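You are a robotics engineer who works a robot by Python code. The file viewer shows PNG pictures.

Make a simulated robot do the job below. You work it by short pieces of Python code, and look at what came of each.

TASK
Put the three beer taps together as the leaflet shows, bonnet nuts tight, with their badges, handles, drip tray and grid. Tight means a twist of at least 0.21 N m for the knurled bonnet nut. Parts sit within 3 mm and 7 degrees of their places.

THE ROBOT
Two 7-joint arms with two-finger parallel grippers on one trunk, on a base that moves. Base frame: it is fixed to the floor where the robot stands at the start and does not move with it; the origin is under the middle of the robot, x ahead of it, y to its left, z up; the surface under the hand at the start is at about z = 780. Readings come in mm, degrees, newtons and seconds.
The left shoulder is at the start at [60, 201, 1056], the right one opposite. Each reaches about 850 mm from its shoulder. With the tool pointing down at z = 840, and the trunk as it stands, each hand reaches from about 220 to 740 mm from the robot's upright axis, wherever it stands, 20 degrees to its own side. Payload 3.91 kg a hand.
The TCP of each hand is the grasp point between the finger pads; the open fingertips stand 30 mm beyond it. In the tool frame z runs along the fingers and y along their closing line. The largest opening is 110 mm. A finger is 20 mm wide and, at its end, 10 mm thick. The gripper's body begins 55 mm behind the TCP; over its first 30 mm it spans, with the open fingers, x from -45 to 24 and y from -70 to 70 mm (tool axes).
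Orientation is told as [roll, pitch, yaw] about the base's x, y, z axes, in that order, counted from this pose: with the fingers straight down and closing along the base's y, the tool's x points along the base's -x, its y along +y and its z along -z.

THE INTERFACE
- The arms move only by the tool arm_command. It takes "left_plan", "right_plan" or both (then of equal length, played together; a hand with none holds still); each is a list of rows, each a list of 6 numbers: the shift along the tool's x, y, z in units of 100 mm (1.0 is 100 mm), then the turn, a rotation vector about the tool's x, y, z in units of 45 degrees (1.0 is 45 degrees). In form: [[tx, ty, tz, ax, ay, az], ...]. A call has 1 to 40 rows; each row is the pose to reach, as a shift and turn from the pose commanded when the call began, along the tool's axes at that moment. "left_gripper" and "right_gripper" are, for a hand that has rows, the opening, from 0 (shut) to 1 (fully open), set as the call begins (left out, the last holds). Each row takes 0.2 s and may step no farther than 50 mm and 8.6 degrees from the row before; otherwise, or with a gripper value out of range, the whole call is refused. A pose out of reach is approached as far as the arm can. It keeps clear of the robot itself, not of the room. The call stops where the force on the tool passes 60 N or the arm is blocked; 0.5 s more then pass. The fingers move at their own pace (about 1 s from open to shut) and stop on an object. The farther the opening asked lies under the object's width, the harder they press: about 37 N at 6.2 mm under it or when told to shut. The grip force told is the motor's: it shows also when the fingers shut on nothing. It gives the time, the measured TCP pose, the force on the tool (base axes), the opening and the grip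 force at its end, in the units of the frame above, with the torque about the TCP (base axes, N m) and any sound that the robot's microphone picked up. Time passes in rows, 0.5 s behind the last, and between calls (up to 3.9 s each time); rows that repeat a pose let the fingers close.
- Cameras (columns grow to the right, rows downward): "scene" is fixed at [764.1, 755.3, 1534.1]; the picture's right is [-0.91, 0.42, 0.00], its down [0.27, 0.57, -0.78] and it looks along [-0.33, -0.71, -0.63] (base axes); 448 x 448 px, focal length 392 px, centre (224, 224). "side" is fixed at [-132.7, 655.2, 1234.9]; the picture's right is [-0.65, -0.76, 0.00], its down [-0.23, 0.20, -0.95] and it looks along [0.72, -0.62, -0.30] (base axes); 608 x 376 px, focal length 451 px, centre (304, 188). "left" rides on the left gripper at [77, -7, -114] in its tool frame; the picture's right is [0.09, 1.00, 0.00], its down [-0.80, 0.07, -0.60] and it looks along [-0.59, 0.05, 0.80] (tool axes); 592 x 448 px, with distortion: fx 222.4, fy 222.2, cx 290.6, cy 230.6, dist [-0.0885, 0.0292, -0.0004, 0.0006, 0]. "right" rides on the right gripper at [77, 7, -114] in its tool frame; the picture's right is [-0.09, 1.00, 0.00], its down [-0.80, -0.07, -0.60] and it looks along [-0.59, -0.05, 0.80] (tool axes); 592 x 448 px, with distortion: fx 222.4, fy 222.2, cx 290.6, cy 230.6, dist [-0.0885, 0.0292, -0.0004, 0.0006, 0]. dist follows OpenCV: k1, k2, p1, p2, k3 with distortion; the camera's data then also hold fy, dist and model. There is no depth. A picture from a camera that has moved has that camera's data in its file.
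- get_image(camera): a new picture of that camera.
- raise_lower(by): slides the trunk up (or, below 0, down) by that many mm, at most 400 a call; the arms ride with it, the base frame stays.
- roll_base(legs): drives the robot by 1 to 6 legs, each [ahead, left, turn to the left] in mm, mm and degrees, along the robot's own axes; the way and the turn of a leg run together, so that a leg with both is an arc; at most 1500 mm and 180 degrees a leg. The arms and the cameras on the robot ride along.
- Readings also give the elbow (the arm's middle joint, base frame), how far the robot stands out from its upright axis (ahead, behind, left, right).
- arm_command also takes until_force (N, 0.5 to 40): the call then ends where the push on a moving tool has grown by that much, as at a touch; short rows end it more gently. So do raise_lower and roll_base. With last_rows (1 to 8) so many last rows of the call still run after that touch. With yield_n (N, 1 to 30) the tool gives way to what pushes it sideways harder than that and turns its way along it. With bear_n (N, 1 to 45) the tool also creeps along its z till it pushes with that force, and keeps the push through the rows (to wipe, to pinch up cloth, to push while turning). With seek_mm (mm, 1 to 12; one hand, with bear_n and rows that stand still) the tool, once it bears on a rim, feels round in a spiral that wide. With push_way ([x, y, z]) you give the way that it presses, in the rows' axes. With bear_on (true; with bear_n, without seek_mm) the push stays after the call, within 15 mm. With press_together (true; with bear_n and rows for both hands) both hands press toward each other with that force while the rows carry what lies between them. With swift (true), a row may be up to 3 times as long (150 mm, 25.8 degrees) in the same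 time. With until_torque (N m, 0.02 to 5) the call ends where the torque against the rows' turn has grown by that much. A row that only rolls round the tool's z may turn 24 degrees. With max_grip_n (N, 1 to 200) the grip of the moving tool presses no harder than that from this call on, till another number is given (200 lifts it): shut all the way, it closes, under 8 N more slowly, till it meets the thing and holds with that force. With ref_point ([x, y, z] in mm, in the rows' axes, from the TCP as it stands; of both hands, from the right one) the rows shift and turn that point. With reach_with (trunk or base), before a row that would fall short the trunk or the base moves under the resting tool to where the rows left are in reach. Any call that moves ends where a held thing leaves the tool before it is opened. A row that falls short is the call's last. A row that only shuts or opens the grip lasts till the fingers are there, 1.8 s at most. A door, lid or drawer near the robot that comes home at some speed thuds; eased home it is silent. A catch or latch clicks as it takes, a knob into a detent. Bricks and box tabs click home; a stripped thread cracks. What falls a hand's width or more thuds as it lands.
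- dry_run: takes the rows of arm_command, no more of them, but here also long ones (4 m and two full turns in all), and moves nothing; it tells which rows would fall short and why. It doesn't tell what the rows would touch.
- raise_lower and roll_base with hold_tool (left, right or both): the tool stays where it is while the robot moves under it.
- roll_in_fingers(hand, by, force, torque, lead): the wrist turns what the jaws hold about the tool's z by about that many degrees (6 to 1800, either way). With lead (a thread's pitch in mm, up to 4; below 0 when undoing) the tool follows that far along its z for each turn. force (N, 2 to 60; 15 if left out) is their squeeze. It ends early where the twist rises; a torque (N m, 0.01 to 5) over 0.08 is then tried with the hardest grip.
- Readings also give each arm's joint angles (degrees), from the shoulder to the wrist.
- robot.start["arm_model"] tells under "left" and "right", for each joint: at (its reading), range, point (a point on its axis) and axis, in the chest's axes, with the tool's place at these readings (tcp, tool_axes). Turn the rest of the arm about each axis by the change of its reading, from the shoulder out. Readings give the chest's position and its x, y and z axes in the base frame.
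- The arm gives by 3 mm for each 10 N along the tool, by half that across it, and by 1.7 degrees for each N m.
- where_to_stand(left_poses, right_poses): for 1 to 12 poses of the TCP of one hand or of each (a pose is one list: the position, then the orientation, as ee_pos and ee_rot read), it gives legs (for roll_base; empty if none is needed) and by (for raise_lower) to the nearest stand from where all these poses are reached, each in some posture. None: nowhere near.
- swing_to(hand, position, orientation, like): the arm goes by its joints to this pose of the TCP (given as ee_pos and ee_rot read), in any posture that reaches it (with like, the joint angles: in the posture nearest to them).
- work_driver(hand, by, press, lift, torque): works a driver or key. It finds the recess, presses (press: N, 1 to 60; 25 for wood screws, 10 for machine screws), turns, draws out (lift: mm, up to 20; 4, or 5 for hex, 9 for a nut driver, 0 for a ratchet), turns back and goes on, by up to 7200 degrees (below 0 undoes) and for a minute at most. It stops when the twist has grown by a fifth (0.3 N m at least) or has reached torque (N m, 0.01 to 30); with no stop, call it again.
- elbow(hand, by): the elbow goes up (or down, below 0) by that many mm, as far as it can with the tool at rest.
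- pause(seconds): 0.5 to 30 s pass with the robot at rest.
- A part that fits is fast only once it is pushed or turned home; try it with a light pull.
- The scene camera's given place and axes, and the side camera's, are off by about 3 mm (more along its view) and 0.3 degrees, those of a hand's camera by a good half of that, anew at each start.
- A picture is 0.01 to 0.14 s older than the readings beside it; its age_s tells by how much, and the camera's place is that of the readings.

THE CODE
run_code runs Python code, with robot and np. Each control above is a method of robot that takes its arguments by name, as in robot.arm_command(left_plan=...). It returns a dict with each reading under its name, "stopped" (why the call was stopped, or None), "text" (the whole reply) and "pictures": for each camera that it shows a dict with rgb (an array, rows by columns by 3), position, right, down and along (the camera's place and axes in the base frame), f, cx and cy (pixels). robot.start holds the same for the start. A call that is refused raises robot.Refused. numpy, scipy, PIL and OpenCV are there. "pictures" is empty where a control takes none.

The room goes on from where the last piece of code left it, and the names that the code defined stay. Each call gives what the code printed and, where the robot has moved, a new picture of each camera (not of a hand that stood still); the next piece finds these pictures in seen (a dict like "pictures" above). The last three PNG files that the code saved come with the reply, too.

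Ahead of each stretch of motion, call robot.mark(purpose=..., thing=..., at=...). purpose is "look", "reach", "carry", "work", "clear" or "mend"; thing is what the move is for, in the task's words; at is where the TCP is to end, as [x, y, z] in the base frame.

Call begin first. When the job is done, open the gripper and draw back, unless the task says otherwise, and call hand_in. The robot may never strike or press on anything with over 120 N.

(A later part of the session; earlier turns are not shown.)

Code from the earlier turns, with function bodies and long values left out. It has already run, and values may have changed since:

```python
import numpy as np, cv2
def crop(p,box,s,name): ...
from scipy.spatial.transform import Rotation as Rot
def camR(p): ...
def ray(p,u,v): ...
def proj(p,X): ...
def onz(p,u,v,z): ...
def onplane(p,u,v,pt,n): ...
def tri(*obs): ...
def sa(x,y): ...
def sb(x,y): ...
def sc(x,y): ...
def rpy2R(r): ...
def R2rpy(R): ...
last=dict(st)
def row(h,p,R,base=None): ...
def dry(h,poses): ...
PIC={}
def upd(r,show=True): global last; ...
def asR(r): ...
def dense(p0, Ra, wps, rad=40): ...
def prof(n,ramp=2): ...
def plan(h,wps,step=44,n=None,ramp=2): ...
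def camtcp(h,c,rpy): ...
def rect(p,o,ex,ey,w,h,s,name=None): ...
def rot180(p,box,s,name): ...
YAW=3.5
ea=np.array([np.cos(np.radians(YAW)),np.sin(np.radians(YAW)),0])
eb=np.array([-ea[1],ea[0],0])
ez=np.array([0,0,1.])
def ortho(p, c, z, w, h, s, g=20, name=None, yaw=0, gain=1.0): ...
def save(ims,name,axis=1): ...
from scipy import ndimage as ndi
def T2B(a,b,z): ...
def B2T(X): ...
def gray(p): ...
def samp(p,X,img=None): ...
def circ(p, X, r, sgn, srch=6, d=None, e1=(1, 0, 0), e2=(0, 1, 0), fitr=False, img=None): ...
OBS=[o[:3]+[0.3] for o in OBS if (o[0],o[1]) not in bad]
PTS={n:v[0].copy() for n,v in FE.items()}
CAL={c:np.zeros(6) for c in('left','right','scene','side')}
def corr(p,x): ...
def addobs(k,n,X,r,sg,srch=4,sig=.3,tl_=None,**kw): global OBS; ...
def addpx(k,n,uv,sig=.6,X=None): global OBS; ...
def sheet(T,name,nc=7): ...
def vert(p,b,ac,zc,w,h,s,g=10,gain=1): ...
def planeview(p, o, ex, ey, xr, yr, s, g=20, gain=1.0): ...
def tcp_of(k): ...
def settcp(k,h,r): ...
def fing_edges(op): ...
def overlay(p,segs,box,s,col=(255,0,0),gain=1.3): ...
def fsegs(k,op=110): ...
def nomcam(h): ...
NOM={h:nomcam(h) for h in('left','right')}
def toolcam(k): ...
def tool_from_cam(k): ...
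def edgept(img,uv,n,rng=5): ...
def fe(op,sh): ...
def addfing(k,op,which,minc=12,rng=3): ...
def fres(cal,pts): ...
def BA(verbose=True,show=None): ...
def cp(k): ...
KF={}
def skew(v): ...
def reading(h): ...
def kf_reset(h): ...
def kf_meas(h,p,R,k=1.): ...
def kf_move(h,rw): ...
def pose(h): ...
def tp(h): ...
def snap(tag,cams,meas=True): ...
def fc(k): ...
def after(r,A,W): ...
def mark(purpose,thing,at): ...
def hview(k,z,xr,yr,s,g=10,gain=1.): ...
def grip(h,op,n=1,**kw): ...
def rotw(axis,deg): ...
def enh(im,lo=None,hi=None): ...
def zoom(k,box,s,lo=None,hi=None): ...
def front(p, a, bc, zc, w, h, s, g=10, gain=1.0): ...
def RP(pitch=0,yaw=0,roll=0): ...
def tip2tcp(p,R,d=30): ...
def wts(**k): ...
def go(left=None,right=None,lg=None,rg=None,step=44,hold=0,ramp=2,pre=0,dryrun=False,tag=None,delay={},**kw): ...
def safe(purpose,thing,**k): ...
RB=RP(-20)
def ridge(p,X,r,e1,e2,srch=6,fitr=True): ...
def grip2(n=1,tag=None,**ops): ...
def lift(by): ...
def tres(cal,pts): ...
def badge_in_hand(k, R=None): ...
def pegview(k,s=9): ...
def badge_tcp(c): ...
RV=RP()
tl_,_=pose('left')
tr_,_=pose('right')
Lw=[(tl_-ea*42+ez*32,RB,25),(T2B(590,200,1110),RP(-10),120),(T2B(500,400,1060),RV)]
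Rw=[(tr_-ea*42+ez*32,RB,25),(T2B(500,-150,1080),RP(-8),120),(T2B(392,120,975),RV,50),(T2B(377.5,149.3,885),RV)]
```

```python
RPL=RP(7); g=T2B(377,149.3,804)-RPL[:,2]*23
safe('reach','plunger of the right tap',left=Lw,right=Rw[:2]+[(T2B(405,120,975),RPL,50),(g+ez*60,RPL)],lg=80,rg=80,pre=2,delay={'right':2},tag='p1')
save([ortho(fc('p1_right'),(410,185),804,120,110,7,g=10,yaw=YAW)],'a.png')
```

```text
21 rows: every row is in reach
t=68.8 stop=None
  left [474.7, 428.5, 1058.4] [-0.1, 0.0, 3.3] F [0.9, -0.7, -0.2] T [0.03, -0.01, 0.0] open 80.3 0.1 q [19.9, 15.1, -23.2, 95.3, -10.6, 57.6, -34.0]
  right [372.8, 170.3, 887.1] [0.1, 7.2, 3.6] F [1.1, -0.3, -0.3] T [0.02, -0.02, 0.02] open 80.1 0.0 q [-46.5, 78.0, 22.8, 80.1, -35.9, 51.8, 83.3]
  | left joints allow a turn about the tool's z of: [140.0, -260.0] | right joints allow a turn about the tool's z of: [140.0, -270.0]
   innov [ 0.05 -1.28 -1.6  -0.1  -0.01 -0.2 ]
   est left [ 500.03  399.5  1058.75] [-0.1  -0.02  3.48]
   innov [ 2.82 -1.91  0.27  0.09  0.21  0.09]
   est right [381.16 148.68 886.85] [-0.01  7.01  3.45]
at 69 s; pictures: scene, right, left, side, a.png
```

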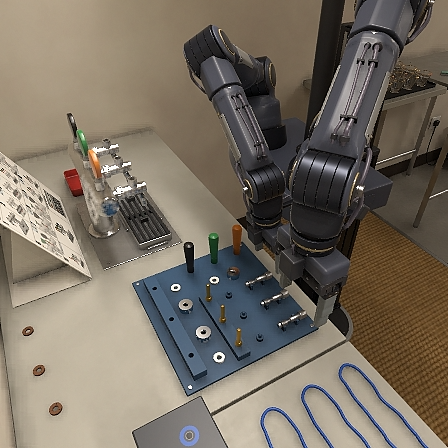

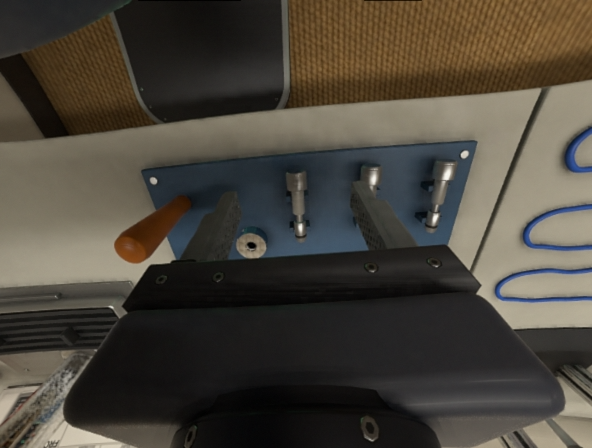

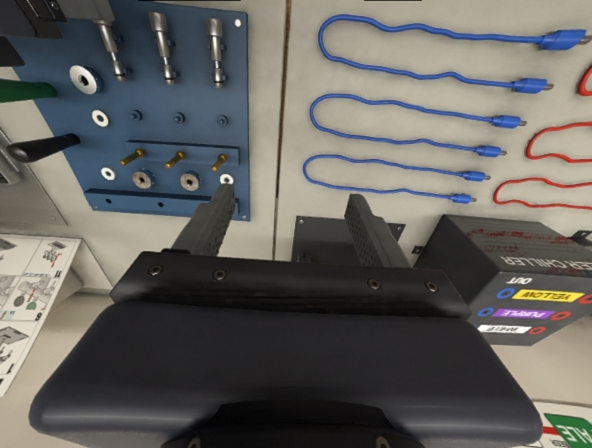

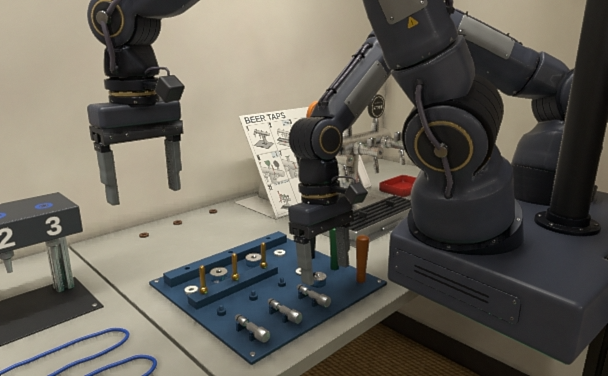

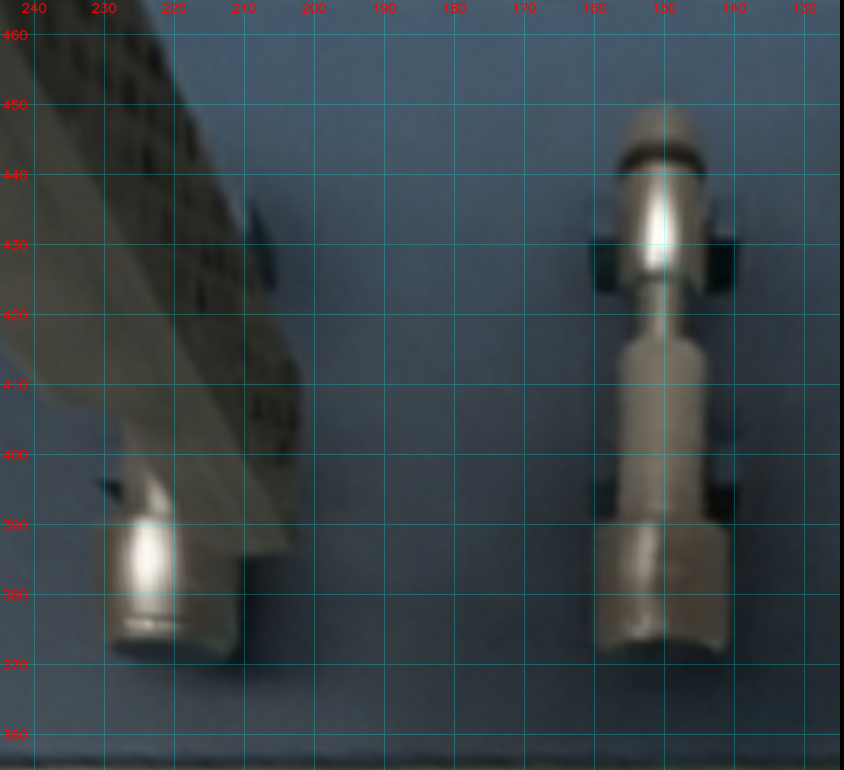

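```python
T=[]
for n in('s1','s2'): addobs('p1_right',n,PTS[n],4,1,tl_=T)
addobs('p1_right','n3',PTS['n3'],5.5,-1,tl_=T)
for n in('s1','s3','s4'): addobs('p1_left',n,PTS[n],3.8,1,tl_=T)
for n in('w2','w3'): addobs('p1_left',n,PTS[n],12.5,1,tl_=T)
for n in('n1','n2','n3'): addobs('p1_left',n,PTS[n],5.5,-1,tl_=T)
for k,ns in(('b4_right',('w2','w1')),('b5_right',('w2',)),('b4_left',('w1','w2')),('b5_left',('w1',))):
    for n in ns:
        if (k,n)!=('b4_right','w1'): addobs(k,n,PTS[n],12.5,1,tl_=T)
for k in('b4_right','b4_left'): addobs(k,'hG',PTS['hG'],5.4,-1,tl_=T)
sheet(T,'c.png'); BA(False,show=('p1_left','p1_right','b4_right','b5_right','b4_left'))
print(CAL)
for n in('w1','w2','w3','n1','n2','n3','s1','s2'): print(n,B2T(PTS[n]))
save([np.concatenate([ortho(cp(k),(410,b),804,40,100,6,g=5,yaw=YAW) for k,b in L],1) for L in((('p1_right',150),('p1_left',150),('p1_right',290),('p1_left',290),('p1_left',220)),)],'a.png')
```

```text
p1_right s1(-0.1,0.1) s2(0.5,-0.1) n3(-0.3,0.1) [-0.09  0.37  1.33  0.11  0.01 -0.05]
p1_left s1(0.0,-0.0) s3(-0.1,-0.1) s4(-0.1,-0.5) w2(0.0,0.3) w3(-0.1,0.1) n1(0.3,-0.1) n2(-0.0,0.2) n3(-0.0,-0.1) [-0.11 -0.17 -0.2  -0.11  0.09 -0.01]
b4_right w2(-0.1,-0.1) hG(-0.0,0.1) [-0.51 -0.23 -0.15 -0.04  0.07  0.03]
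b5_right w2(0.0,0.0) [ 0.17  0.1   0.06  0.01 -0.02 -0.01]
b4_left w1(-0.1,0.1) w2(0.0,0.0) hG(0.0,-0.1) [ 0.06  0.36  0.6   0.1  -0.03 -0.01]
{'left': array([-0.13, -2.36,  1.4 ,  0.33,  0.07, -0.01]), 'right': array([-3.06,  1.28, -0.39, -0.19, -0.2 , -0.14]), 'scene': array([-2.06,  2.35,  2.14,  0.1 ,  0.03, -0.29]), 'side': array([-1.46, -1.5 ,  2.42,  0.12, -0.25,  0.02])}
w1 [597.57 288.   793.57]
w2 [600.01  63.24 793.45]
w3 [503.52  88.2  793.22]
n1 [601.57 222.85 802.39]
n2 [603.48 133.01 803.09]
n3 [451.85  94.56 802.27]
s1 [372.86 317.5  789.25]
s2 [373.19   1.31 788.24]
at 69 s; pictures: c.png, a.png
```

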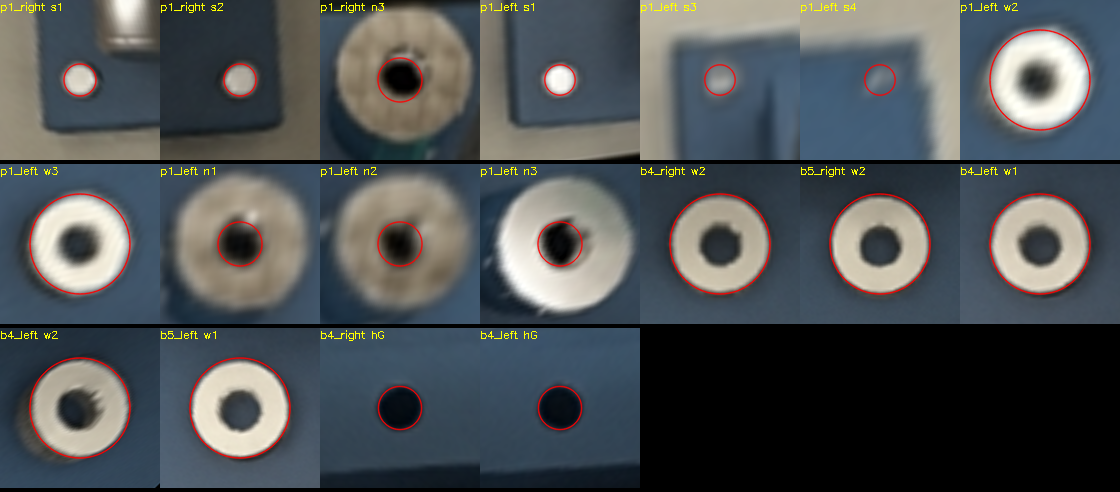

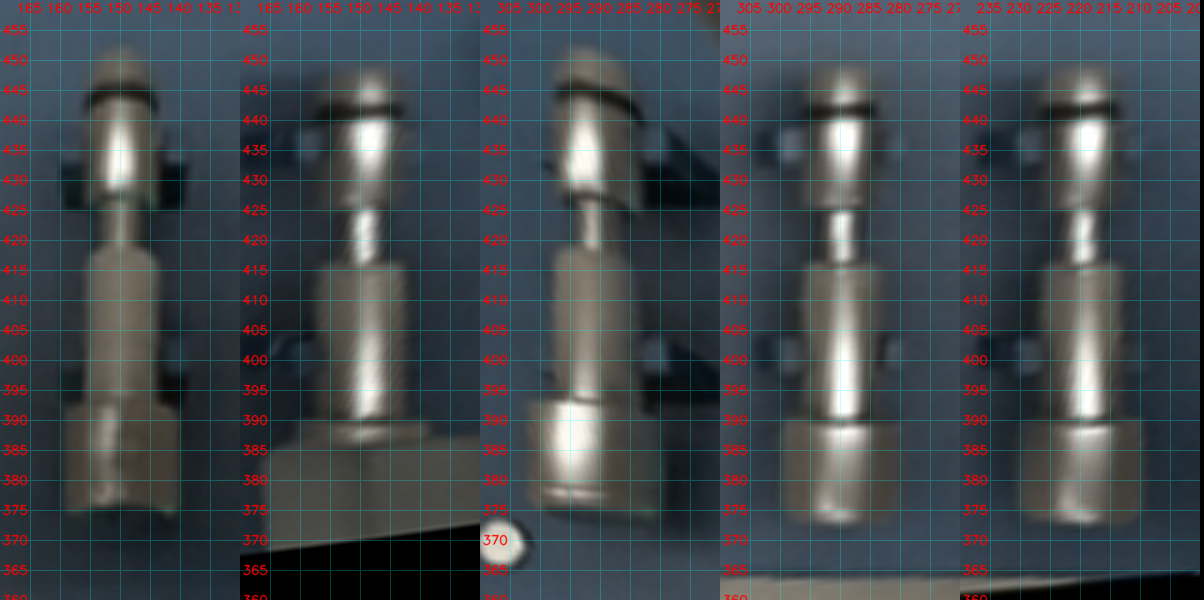

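```python
OBS=[o for o in OBS if o[1] not in('n1','n2','n3')]
T=[]
def nutfit(p,X,r=16.6,srch=3):
    # top rim: only the half that faces away from the camera is a clean silhouette; use colour (blue board vs metal top)
    img=p['rgb'].astype(float); img=img[...,0]-img[...,2]*0.9
    return circ(p,X,r,1,srch=srch,img=img,fitr=True)
for k,ns in(('p1_right',('n3',)),('p1_left',('n1','n2','n3')),('g1_left',('n1','n2')),('g6_left',('n1','n2')),('g2_left',('n1','n2')),('b4_right',('n1','n2')),('b5_right',('n2',)),('b4_left',('n1','n2')),('b5_left',('n1','n2')),('s_left',('n1','n3')),('b1_left',('n1','n2')),('s_right',('n3',))):
    for n in ns:
        p=cp(k); X=PTS[n].copy(); X[2]=804.5; c,uv,q,rr=nutfit(p,X); addpx(k,n,uv,.4)
        t=rect(p,c+[20,20,0],[0,-1,0],[-1,0,0],40,40,4); cv2.circle(t,(80*16-8,80*16-8),int(rr*4*16),(255,0,0),1,cv2.LINE_AA,4); cv2.putText(t,k+' '+n+' %.1f'%rr,(0,10),0,.35,(255,255,0)); T.append(t)
sheet(T,'c.png',8); BA(False,show=('p1_left','p1_right','b4_right','b5_right','b4_left'))
print(CAL)
for n in('w1','w2','w3','n1','n2','n3','s1','s2','kR','bR'): print(n,B2T(PTS[n]))
def axis_b(q,z,b0,a0,a1,r):
    # centre line of a lying cylinder from its two silhouette edges (plane z)
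    bs=np.arange(b0-16,b0+16,.1); img=q['rgb'].astype(float); img=img[...,0]-img[...,2]*0.9
    v=np.mean([samp(q,np.array([T2B(a,b,z) for b in bs]),img) for a in np.linspace(a0,a1,8)],0); g=ndi.gaussian_filter1d(v,5,order=1)
    lo=(bs<b0-r*.6); hi=(bs>b0+r*.6); return (bs[lo][np.argmax(g[lo])]+bs[hi][np.argmin(g[hi])])/2,bs[hi][np.argmin(g[hi])]-bs[lo][np.argmax(g[lo])]
for nm,q in(('fc',fc('p1_right')),('cp',cp('p1_right')),('left',cp('p1_left'))):
    print(nm,B2T(q['position']),[np.round(axis_b(q,804.5,b,407,414,6.5),2) for b in(150,220,290)])
save([ortho(q,(410,150),804.5,40,100,7,g=5,yaw=YAW) for q in(fc('p1_right'),cp('p1_right'),cp('p1_left'))],'a.png')
```

```text
p1_right s1(-0.2,0.1) s2(0.3,-0.0) n3(-0.1,-0.0) [ 0.07  0.31  1.59  0.09  0.   -0.06]
p1_left s1(0.0,-0.1) s3(-0.1,-0.1) s4(-0.1,-0.5) w2(0.1,0.2) w3(-0.1,0.1) n1(-0.1,0.0) n2(0.0,0.1) n3(-0.0,0.2) [-0.26 -0.19 -0.14 -0.11  0.07  0.  ]
b4_right w2(-0.1,-0.1) hG(-0.0,0.1) n1(-0.0,0.0) n2(0.0,-0.1) [-0.47 -0.27 -0.17 -0.05  0.07  0.03]
b5_right w2(0.1,-0.0) n2(-0.1,0.1) [ 0.18  0.02  0.18  0.01 -0.01 -0.02]
b4_left w1(-0.1,0.1) w2(0.0,0.1) hG(0.0,-0.1) n1(0.1,0.0) n2(0.1,-0.0) [ 0.12  0.3   0.67  0.09 -0.04 -0.01]
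{'left': array([-0.08, -2.38,  1.33,  0.35,  0.08, -0.01]), 'right': array([-3.08,  1.27, -0.42, -0.19, -0.2 , -0.14]), 'scene': array([-1.6 ,  1.64,  2.51,  0.14,  0.06, -0.28]), 'side': array([-1.1 , -1.59,  2.72,  0.13, -0.24, -0.02])}
w1 [597.38 287.96 793.87]
w2 [599.97  63.28 793.42]
w3 [503.68  88.   792.94]
n1 [601.22 222.71 804.71]
n2 [603.27 133.19 804.57]
n3 [451.98  94.46 803.85]
s1 [372.82 317.45 789.37]
s2 [373.16   1.38 788.15]
kR [ 610.51 -385.73 1001.64]
bR [ 691.09 -385.76 1020.2 ]
fc [ 319.95  152.25 1010.18] [array([150.35,  11.5 ]), array([218.05,  26.7 ]), array([292.2,  12.4])]
cp [ 322.5   151.04 1009.18] [array([149.8,  11.6]), array([220.55,  13.9 ]), array([291.65,  11.3 ])]
left [ 421.76  392.54 1171.62] [array([150.05,  14.5 ]), array([219.9,  12.8]), array([290. ,  12.2])]
at 69 s; pictures: c.png, a.png
```

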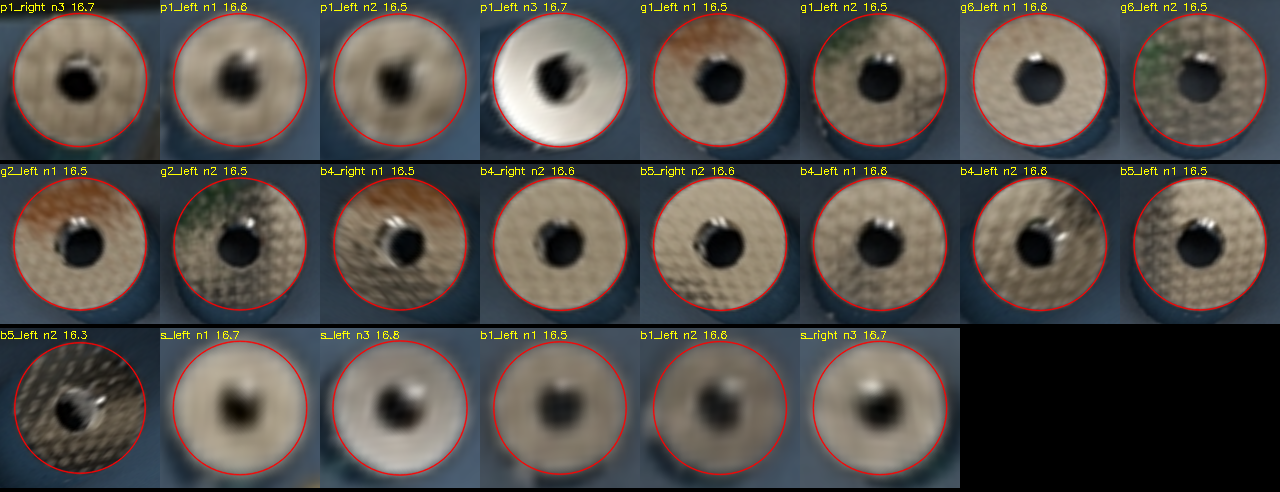

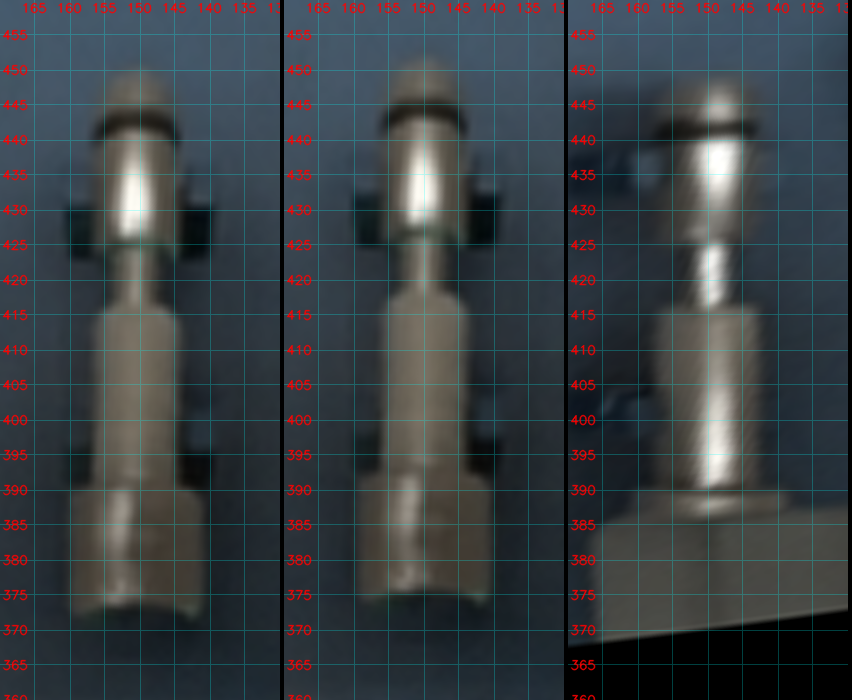

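```python
def tool_from_cp(k):
    h=k.split('_')[-1]; p=cp(k); tc=corr(NOM[h],CAL[h]); Rt=camR(p).T@camR(tc); U,_,V=np.linalg.svd(Rt); Rt=U@V
    return np.array(p['position'])-Rt@tc['position'],Rt
def kf_ba(k):
    h=k.split('_')[-1]; KF[h][2]=KF[h][2]+np.diag([1.]*3+[0]*3); print('ba innov',kf_meas(h,*tool_from_cp(k),k=.3),tp(h)); PIC[k]['tcp']=pose(h)
kf_ba('p1_right')
gP=T2B(377,149.9,804.7)-RPL[:,2]*23
safe('reach','plunger of the right tap',right=[(gP,RPL)],rg=36,step=20,tag='p2')
T=[]
for n in('s1','s2'): addobs('p2_right',n,PTS[n],4,1,tl_=T)
BA(False,show=('p2_right',)); print(B2T(tool_from_cp('p2_right')[0]),B2T(tool_from_cam('p2_right')[0]),tp('right'))
save([ortho(q,(395,150),804.7,70,70,7,g=5,yaw=YAW) for q in(fc('p2_right'),cp('p2_right'))]+[np.concatenate(T,0)],'a.png')
```

```text
ba innov [ 2.44 -0.66 -1.09  0.11  0.08  0.15] (array([383.65, 147.73, 885.99]), array([0.02, 7.04, 3.48]))
4 rows: right hand would fall short: row 3 (row 3: the arm would meet the robot's body; short by 13.0 mm and 0.0 degrees; another posture of the arm reaches the last pose; with reach_with the robot looks for a place from which the rows are in reach)
Traceback (most recent call last):
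  File "code50", line 9, in <module>
    safe('reach','plunger of the right tap',right=[(gP,RPL)],rg=36,step=20,tag='p2')
    ~~~~^^^^^^^^^^^^^^^^^^^^^^^^^^^^^^^^^^^^^^^^^^^^^^^^^^^^^^^^^^^^^^^^^^^^^^^^^^^^
  File "code27", line 18, in safe
    if 'every row is in reach' not in r['text']: raise RuntimeError('not in reach')
                                                 ^^^^^^^^^^^^^^^^^^^^^^^^^^^^^^^^^^
RuntimeError: not in reach
at 69 s; pictures: scene, side
```

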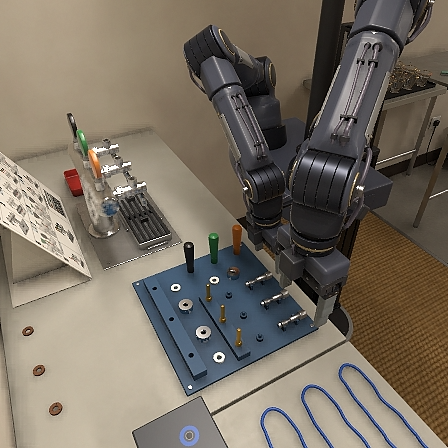

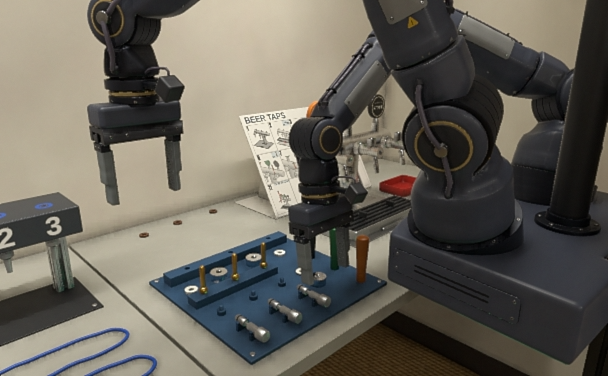

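```python
print(last['right_elbow'],last['chest position'])
for pit in(7,10,13,16,20):
    R=RP(pit); g=T2B(376.3,149.9,804.7)-R[:,2]*23
    print(pit,end=' '); go(right=[(g+ez*35,R,15),(g,R)],step=10,hold=1,dryrun=True)
```

```text
[410.5, -75.0, 1285.0] [122.7, -73.6, 1136.1]
7 8 rows: every row is in reach
10 8 rows: every row is in reach
13 9 rows: every row is in reach
16 11 rows: every row is in reach
20 14 rows: every row is in reach
at 69 s; pictures: scene, side
```

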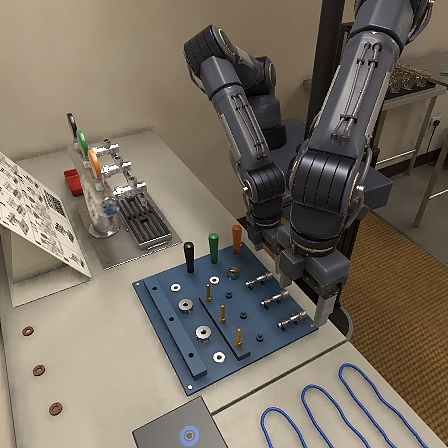

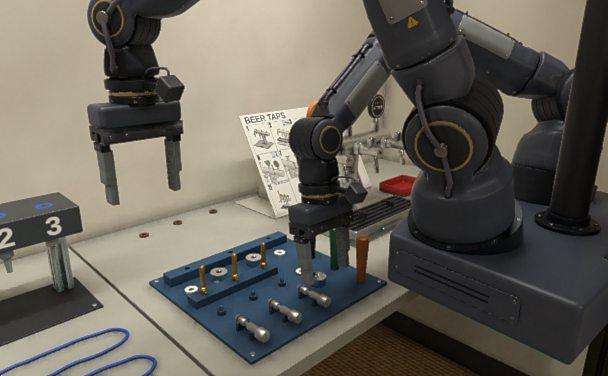

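```python
RPL=RP(11); gP=T2B(376.5,149.9,804.7)-RPL[:,2]*23
safe('reach','plunger of the right tap',right=[(gP+ez*35,RPL,15),(gP,RPL)],rg=36,step=12,tag='p2')
T=[]
for n in('s1','s2'): addobs('p2_right',n,PTS[n],4,1,tl_=T)
BA(False,show=('p2_right',)); print(B2T(tool_from_cp('p2_right')[0]),B2T(tool_from_cam('p2_right')[0]),tp('right'),B2T(gP))
save([ortho(q,(395,150),804.7,70,70,7,g=5,yaw=YAW) for q in(fc('p2_right'),cp('p2_right'))]+[np.concatenate(T,0)],'a.png')
```

```text
7 rows: every row is in reach
t=70.4 stop=None
  right [369.0, 171.8, 826.1] [-0.1, 11.6, 3.4] F [0.1, 0.3, -0.9] T [0.01, -0.01, 0.03] open 36.1 0.0 q [-44.7, 86.7, 22.0, 75.6, -35.0, 49.1, 79.8]
  | right joints allow a turn about the tool's z of: [140.0, 0.0]
   innov [-2.03 -1.07 -1.18 -0.13  0.59 -0.08]
   est right [380.38 149.68 827.04] [-0.03 11.08  3.48]
p2_right s1(-0.1,0.0) s2(0.1,-0.1) [ 0.09 -0.37  0.52 -0.03 -0.   -0.06]
[378.64 149.51 826.01] [378.82 149.4  826.66] (array([380.07, 149.62, 826.98]), array([-0.04, 11.13,  3.5 ])) [380.89 149.9  827.28]
at 70 s; pictures: scene, right, side, a.png
```

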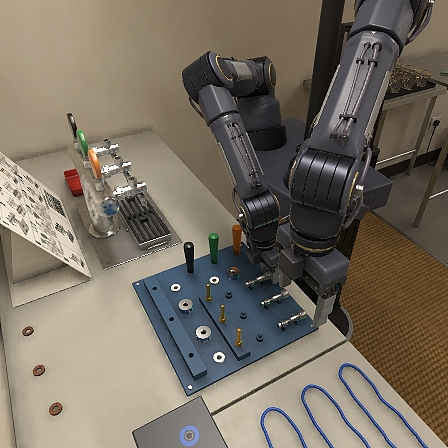

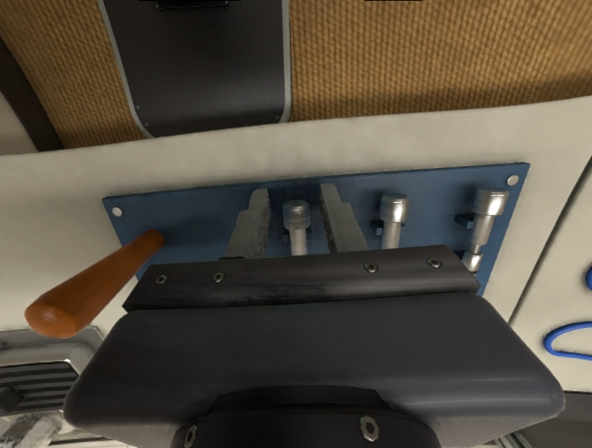

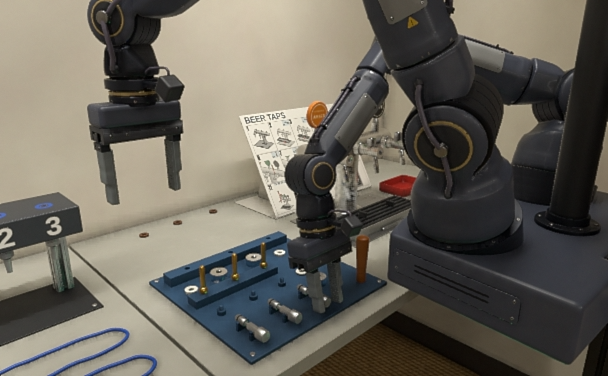

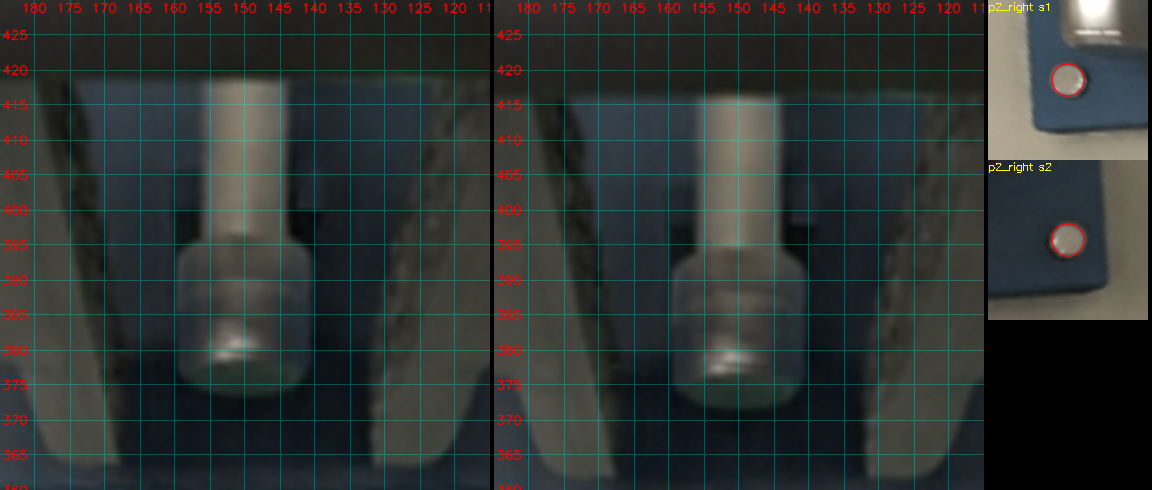

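```python
KF['right'][0]=tool_from_cp('p2_right')[0]; KF['right'][1]=rotw(eb,.2)@KF['right'][1]
t,Rt=pose('right')
go(right=[(t+ea*2.3+eb*.3,Rt)],rg=0,hold=3,ramp=0,tag='p3')
for n in('s1','s2'): addobs('p3_right',n,PTS[n],4,1)
BA(False,show=('p3_right',)); print(B2T(tool_from_cp('p3_right')[0]),R2rpy(tool_from_cp('p3_right')[1]),B2T(tool_from_cam('p3_right')[0]),tp('right'))
save([ortho(cp(k),(395,150),804.7,50,70,8,g=5,yaw=YAW,gain=1.6) for k in('p2_right','p3_right')],'a.png')
```

```text
t=71.3 stop=None
  right [370.8, 171.9, 826.3] [-0.1, 11.7, 3.4] F [0.5, 0.2, -0.4] T [0.01, 0.01, 0.02] open 17.5 37.1 q [-44.6, 86.8, 22.0, 75.2, -34.9, 49.4, 79.5]
  | right joints allow a turn about the tool's z of: [140.0, 0.0]
   innov [-0.29 -0.89  0.29 -0.08  0.37 -0.08]
   est right [380.87 149.68 826.05] [-0.05 11.37  3.48]
p3_right s1(-0.0,-0.0) s2(0.1,-0.0) [ 0.28 -0.23  0.21 -0.02 -0.06 -0.01]
[380.31 149.76 826.43] [-0.14 11.57  3.6 ] [380.46 149.33 826.75] (array([380.81, 149.62, 826.14]), array([-0.06, 11.38,  3.49]))
at 71 s; pictures: scene, right, side, a.png
```

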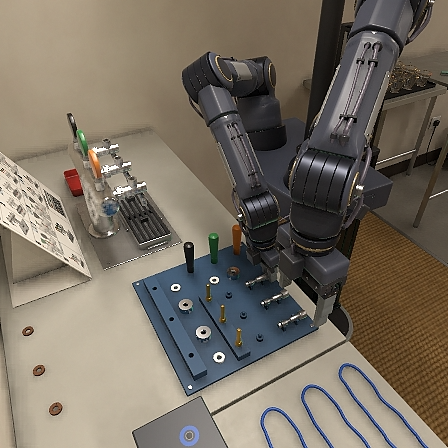

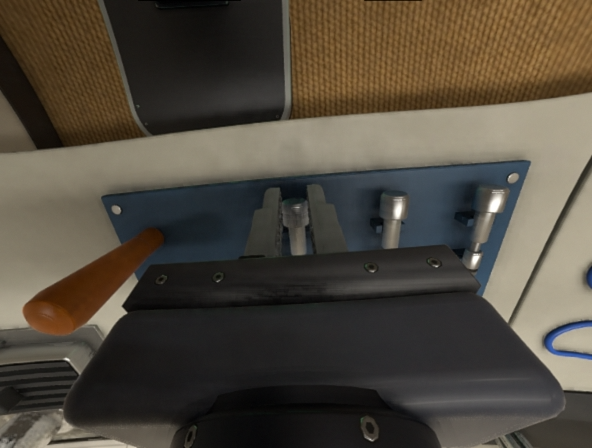

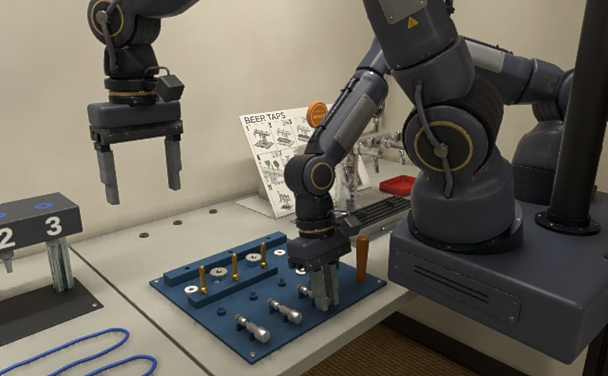

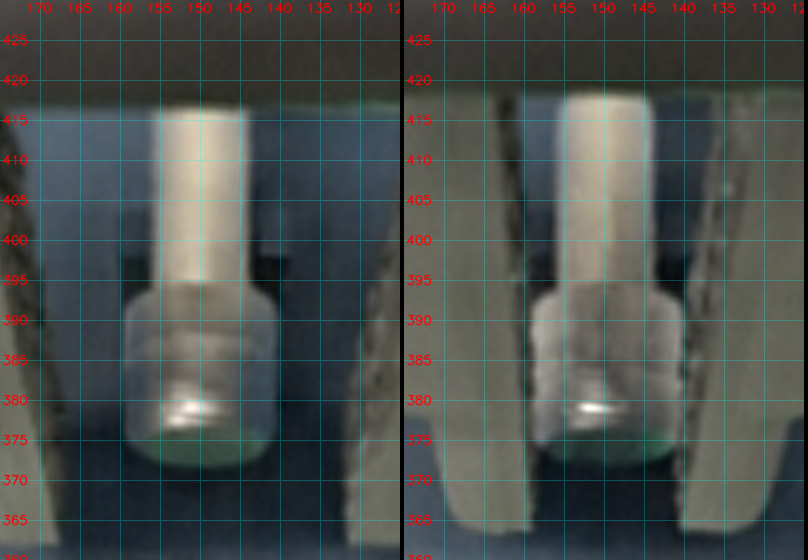

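```python
def kf_move(h,rw):
    p0,Ra,Pm=KF[h]; d=Ra@np.array(rw[:3])*100; F=np.eye(6); F[:3,3:]=-skew(d)
    q=min(1,(np.linalg.norm(d)+np.linalg.norm(rw[3:])*45*5)/300)
    KF[h]=[p0+d,Ra@Rot.from_rotvec(np.array(rw[3:])*45,degrees=True).as_matrix(),F@Pm@F.T+np.diag([(.6*q+.05)**2]*3+[np.radians(.1*q+.01)**2]*3)]
Rhold=RP(11.6)
plT=Rhold.T@T2B(69,0,-21.7); plD=Rhold.T@ea    # tip and axis in the tool frame
KF['right'][1]=RP(11.1)
BORE={'R':T2B(580,-385.8,971.5),'M':T2B(580.2,-265.8,971.5),'L':T2B(580.3,-145.8,971.5)}
t,Rt=pose('right'); hov=BORE['R']-ea*10-Rhold@plT
W=[(t+ez*70+ea*3,Rhold,30),(T2B(420,90,985),Rhold,60),(T2B(470,-370,995),Rhold,40),(hov,Rhold)]
safe('carry','plunger of the right tap',right=W,step=36,ramp=3,tag='p4')
snap('p4',['scene','side'])
t,Rt=pose('right'); print('tip',B2T(t+Rt@plT),'dir',B2T(Rt@plD)*57.3)
save([planeview(toolcam(k),Rhold.T@T2B(0,0,-21.7),-Rhold.T@eb,-Rhold.T@ea,(-25,25),(-45,20),8,5,1.5) for k in('p3_right','p4_right')],'a.png')
save([overlay(cp('p4_scene'),[[t+Rt@plT,t+Rt@(plT-75*plD)],[BORE['R'],BORE['R']+ea*70]],(90,120,180,180),10)],'b.png')
```

```text
22 rows: every row is in reach
t=76.7 stop=None
  right [521.9, -356.0, 992.1] [-0.1, 11.7, 3.4] F [0.6, -0.7, -0.6] T [-0.03, 0.0, 0.02] open 17.5 36.9 q [24.1, 29.5, 20.5, 106.4, -36.1, 61.9, 15.5]
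  | right joints allow a turn about the tool's z of: [240.0, -210.0]
   innov [-1.72 -1.5  -1.1  -0.1   0.09 -0.08]
   est right [ 500.05 -386.45  992.64] [-0.01 11.63  3.45]
tip [ 568.52 -386.26  971.  ] dir [57.3  -0.01  0.  ]
at 77 s; pictures: scene, right, side, a.png, b.png
```

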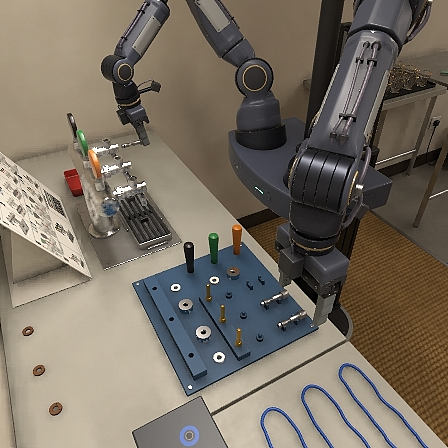

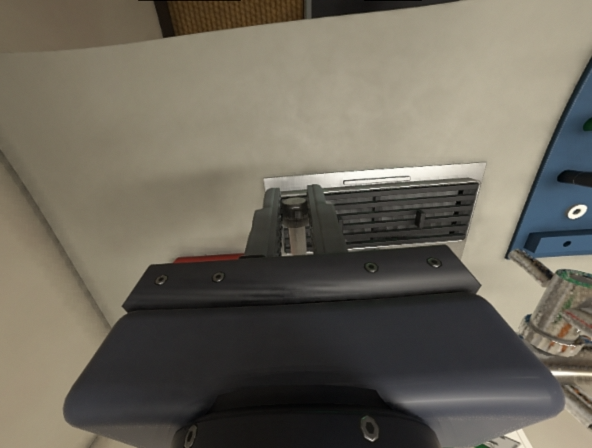

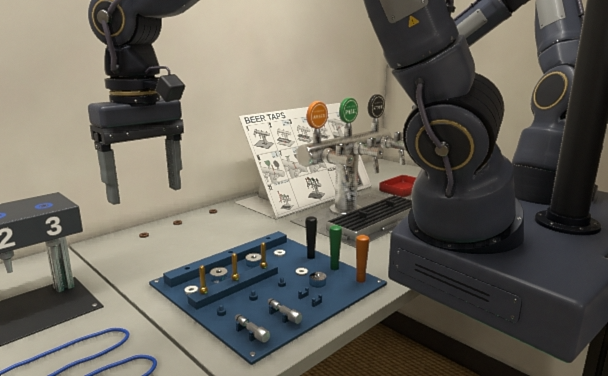

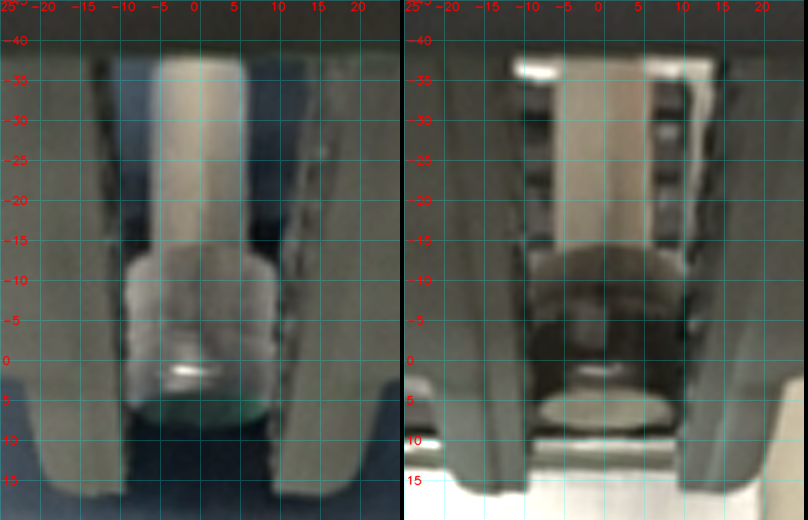

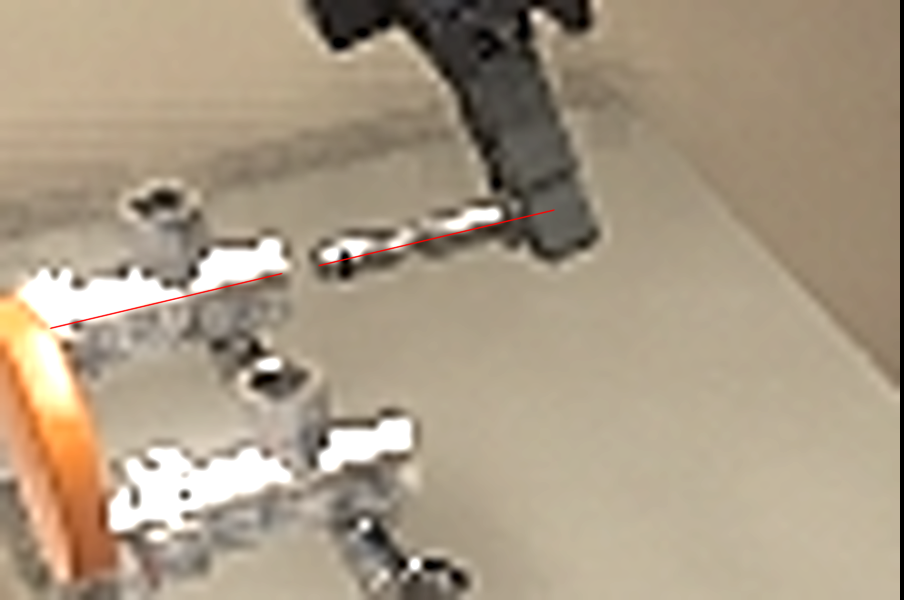

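```python
t,Rt=pose('right'); e0=BORE['R']-Rt@plT
mark('carry','plunger of the right tap',e0+ea*58.7)
go(right=[(e0-ea*5,Rt,2),(e0+ea*62,Rt)],step=5,ramp=2,until_force=10,tag='p5')
print('seat expected',B2T(e0+ea*58.7))
snap('p5',['scene','side'])
save([zoom('p5_scene',(75,110,145,180),8),planeview(toolcam('p5_right'),Rhold.T@T2B(0,0,-21.7),-Rhold.T@eb,-Rhold.T@ea,(-25,25),(-45,20),8,5,1.5)],'a.png')
```

```text
t=80.4 stop=None
  right [591.7, -350.2, 993.6] [-0.3, 11.9, 3.5] F [-8.6, -4.1, 0.7] T [-0.07, 0.15, -0.01] open 17.5 37.0 q [20.6, 39.3, 21.4, 89.8, -36.8, 70.1, 14.8]
  | right joints allow a turn about the tool's z of: [230.0, -200.0]
   est right [ 573.   -385.78  993.2 ] [-0.02 11.6   3.48]
seat expected [ 569.7  -385.78  993.2 ]
at 80 s; pictures: scene, right, side, a.png
```

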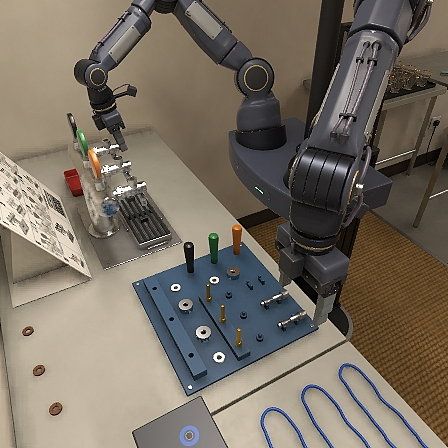

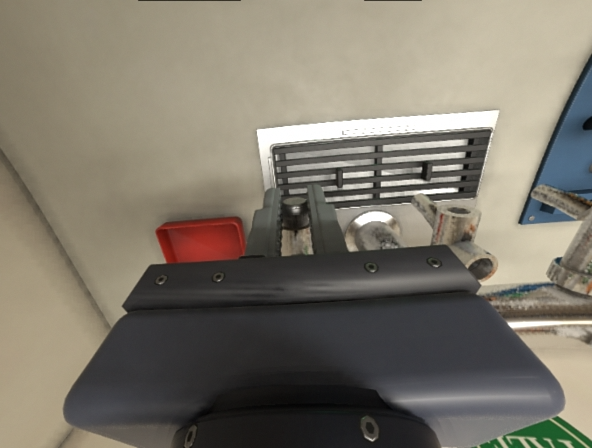

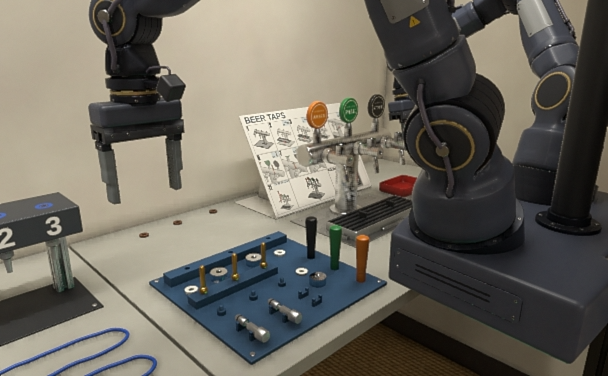

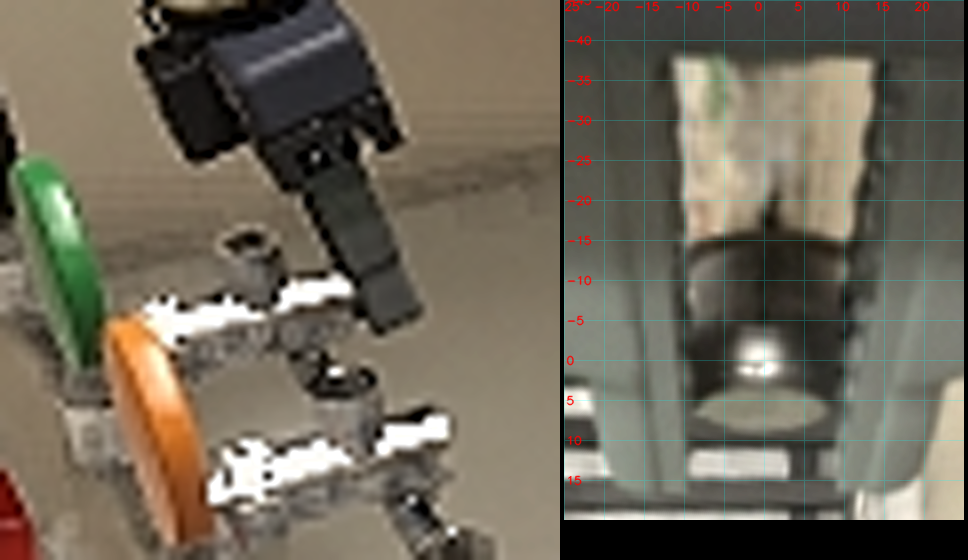

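```python
def go2(h,first,wps,op,step=44,ramp=2,tag=None,purpose='reach',thing='',other=None,**kw):
    # a few set rows (easing off while the fingers open), then a flowing path
    b=pose(h); rows=[row(h,p,R,base=b) for p,R in first]
    f,L=dense(first[-1][0],first[-1][1],wps); m=1
    while prof(m,ramp)[1]*L>step: m+=1
    rows+=[row(h,*f(t*L),base=b) for t in prof(m,ramp)[0]]
    A={h+'_plan':[[float(x) for x in r] for r in rows]}; Wd=[h]
    if other is not None:
        oh,ow,oop,dl=other; n=len(rows)
        pl=plan(oh,ow,step,n-dl,ramp); pl=[[0.]*6]*dl+pl
        A[h+'_plan']+=[A[h+'_plan'][-1]]*(len(pl)-n); A[oh+'_plan']=[[float(x) for x in r] for r in pl]; Wd.append(oh)
    r=robot.dry_run(**A); print(len(A[h+'_plan']),'rows',r['text'])
    if 'every row is in reach' not in r['text']: raise RuntimeError('not in reach')
    if op is not None: A[h+'_gripper']=op/110
    if other is not None and oop is not None: A[oh+'_gripper']=oop/110
    mark(purpose,thing,wps[-1][0])
    r=upd(robot.arm_command(**A,**kw),show=Wd); after(r,A,Wd)
    if tag: snap(tag,Wd)
    return r
RL=RP(-15); t,Rt=pose('right')
lev=T2B(553,149.7,848); gL=lev-RL[:,2]*20
go2('right',[(t-ea*3,Rt)]*2,[(t-ea*30+ez*30,Rt,20),(T2B(510,-100,1020),RP(-5),100),(T2B(530,140,960),RL,40),(gL-RL[:,2]*45,RL)],36,tag='v1',thing='lever of the right tap');
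```

```text
19 rows every row is in reach
t=85.3 stop=None
  right [526.9, 181.1, 911.5] [0.0, -14.7, 3.4] F [0.2, -0.4, -0.1] T [-0.01, 0.01, 0.0] open 35.5 0.0 q [-45.1, 78.2, 17.4, 68.4, -53.5, 54.0, 84.0]
  | right joints allow a turn about the tool's z of: [140.0, -260.0]
   innov [ 0.86 -1.05  0.71 -0.02  0.3  -0.1 ]
   est right [536.73 149.17 911.21] [  0.02 -14.9    3.44]
at 85 s; pictures: scene, right, side
```

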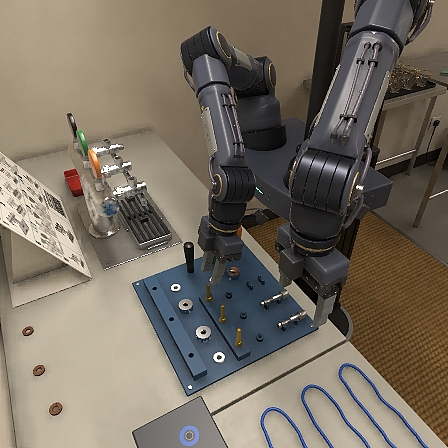

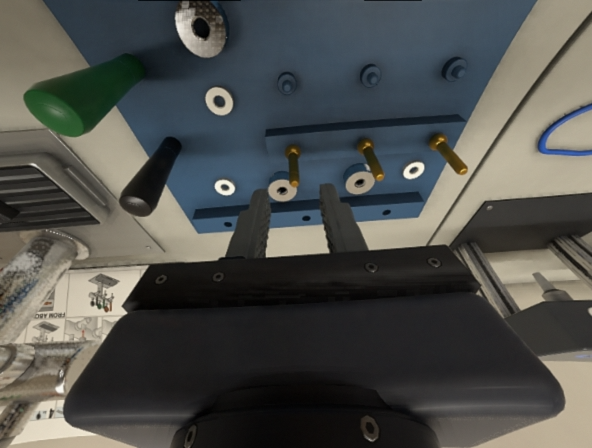

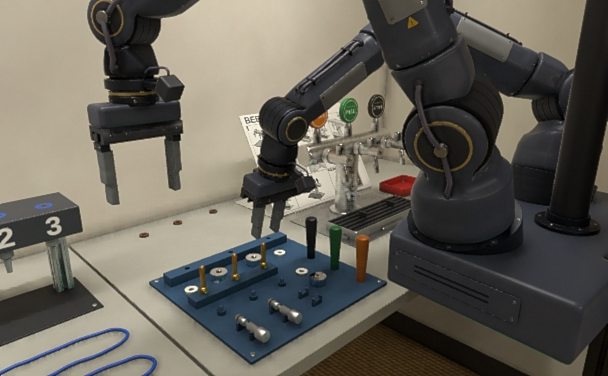

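```python
def rb(p):
    img=p['rgb'].astype(float); return img[...,0]+img[...,1]*.3-img[...,2]*1.3
def ball(p,X,r=7,srch=3):
    d=np.array(X)-p['position']; d/=np.linalg.norm(d); e1=np.cross(d,ea if abs(d@ea)<.9 else eb); e1/=np.linalg.norm(e1); e2=np.cross(d,e1)
    c,uv,q,rr=circ(p,X,r,1,srch=srch,img=rb(p),e1=e1,e2=e2,fitr=True)
    t=rect(p,c-20*e1-20*e2,e1,e2,40,40,4); cv2.circle(t,(80*16-8,80*16-8),int(rr*4*16),(255,0,0),1,cv2.LINE_AA,4); cv2.putText(t,'%.1f'%rr,(0,10),0,.35,(255,255,0))
    return c,uv,rr,t
T=[]
for n in('w1','w2','w3'): addobs('v1_right',n,PTS[n],12.5,1,tl_=T)
addobs('v1_right','hG',PTS['hG'],5.4,-1,tl_=T)
BA(False,show=('v1_right',))
for n,b,ks in(('v1',149.7,('v1_right','p1_left','g1_left','s_right')),('v2',219.7,('v1_right','p1_left','g1_left','s_left')),('v3',289.7,('v1_right','p1_left','g1_left','b4_left'))):
    for k in ks:
        c,uv,rr,t=ball(cp(k),T2B(553,b,809)); addpx(k,n,uv,.4,c); T.append(t)
sheet(T,'c.png',8); BA(False,show=('v1_right','g1_left','p1_left'))
for n in('v1','v2','v3'): print(n,B2T(PTS[n]))
print(B2T(tool_from_cp('v1_right')[0]),tp('right'))
a=B2T(PTS['v1'])[0]
save([front(cp('v1_right'),a,b,835,40,90,8,g=5) for b in(149.7,219.7,289.7)],'a.png')
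```

```text
v1_right w1(-0.2,0.1) w2(0.1,-0.1) w3(0.0,-0.0) hG(-0.0,-0.1) [-0.3  -0.15  0.35 -0.01  0.09 -0.01]
g1_left w1(-0.1,0.0) w2(-0.0,0.1) dO(0.0,0.0) dG(0.0,0.0) dB(-0.0,0.1) n1(0.0,0.1) n2(0.1,0.1) v1(0.2,-1.5) v2(-0.1,0.1) v3(0.1,0.1) [ 0.57  0.14 -0.48 -0.01 -0.04 -0.05]
p1_left s1(0.0,-0.2) s3(-0.2,-0.2) s4(-0.1,-0.6) w2(0.0,0.0) w3(-0.1,0.1) n1(-0.0,-0.1) n2(0.0,-0.1) n3(-0.1,0.2) v1(1.3,1.7) v2(-0.1,0.1) v3(-0.3,0.1) [-0.33 -0.09 -0.07 -0.1   0.06  0.02]
v1_right w1(-0.2,0.1) w2(0.1,-0.2) w3(0.1,-0.0) hG(-0.0,-0.1) v1(-0.2,1.1) v2(0.3,-0.4) v3(-0.2,-0.3) [-0.32 -0.17  0.35 -0.01  0.08  0.03]
v1 [554.4  148.73 808.36]
v2 [550.61 219.47 811.73]
v3 [550.35 289.3  812.55]
[536.36 148.78 912.8 ] (array([536.53, 149.23, 911.97]), array([  0.03, -14.86,   3.46]))
at 85 s; pictures: c.png, a.png
```

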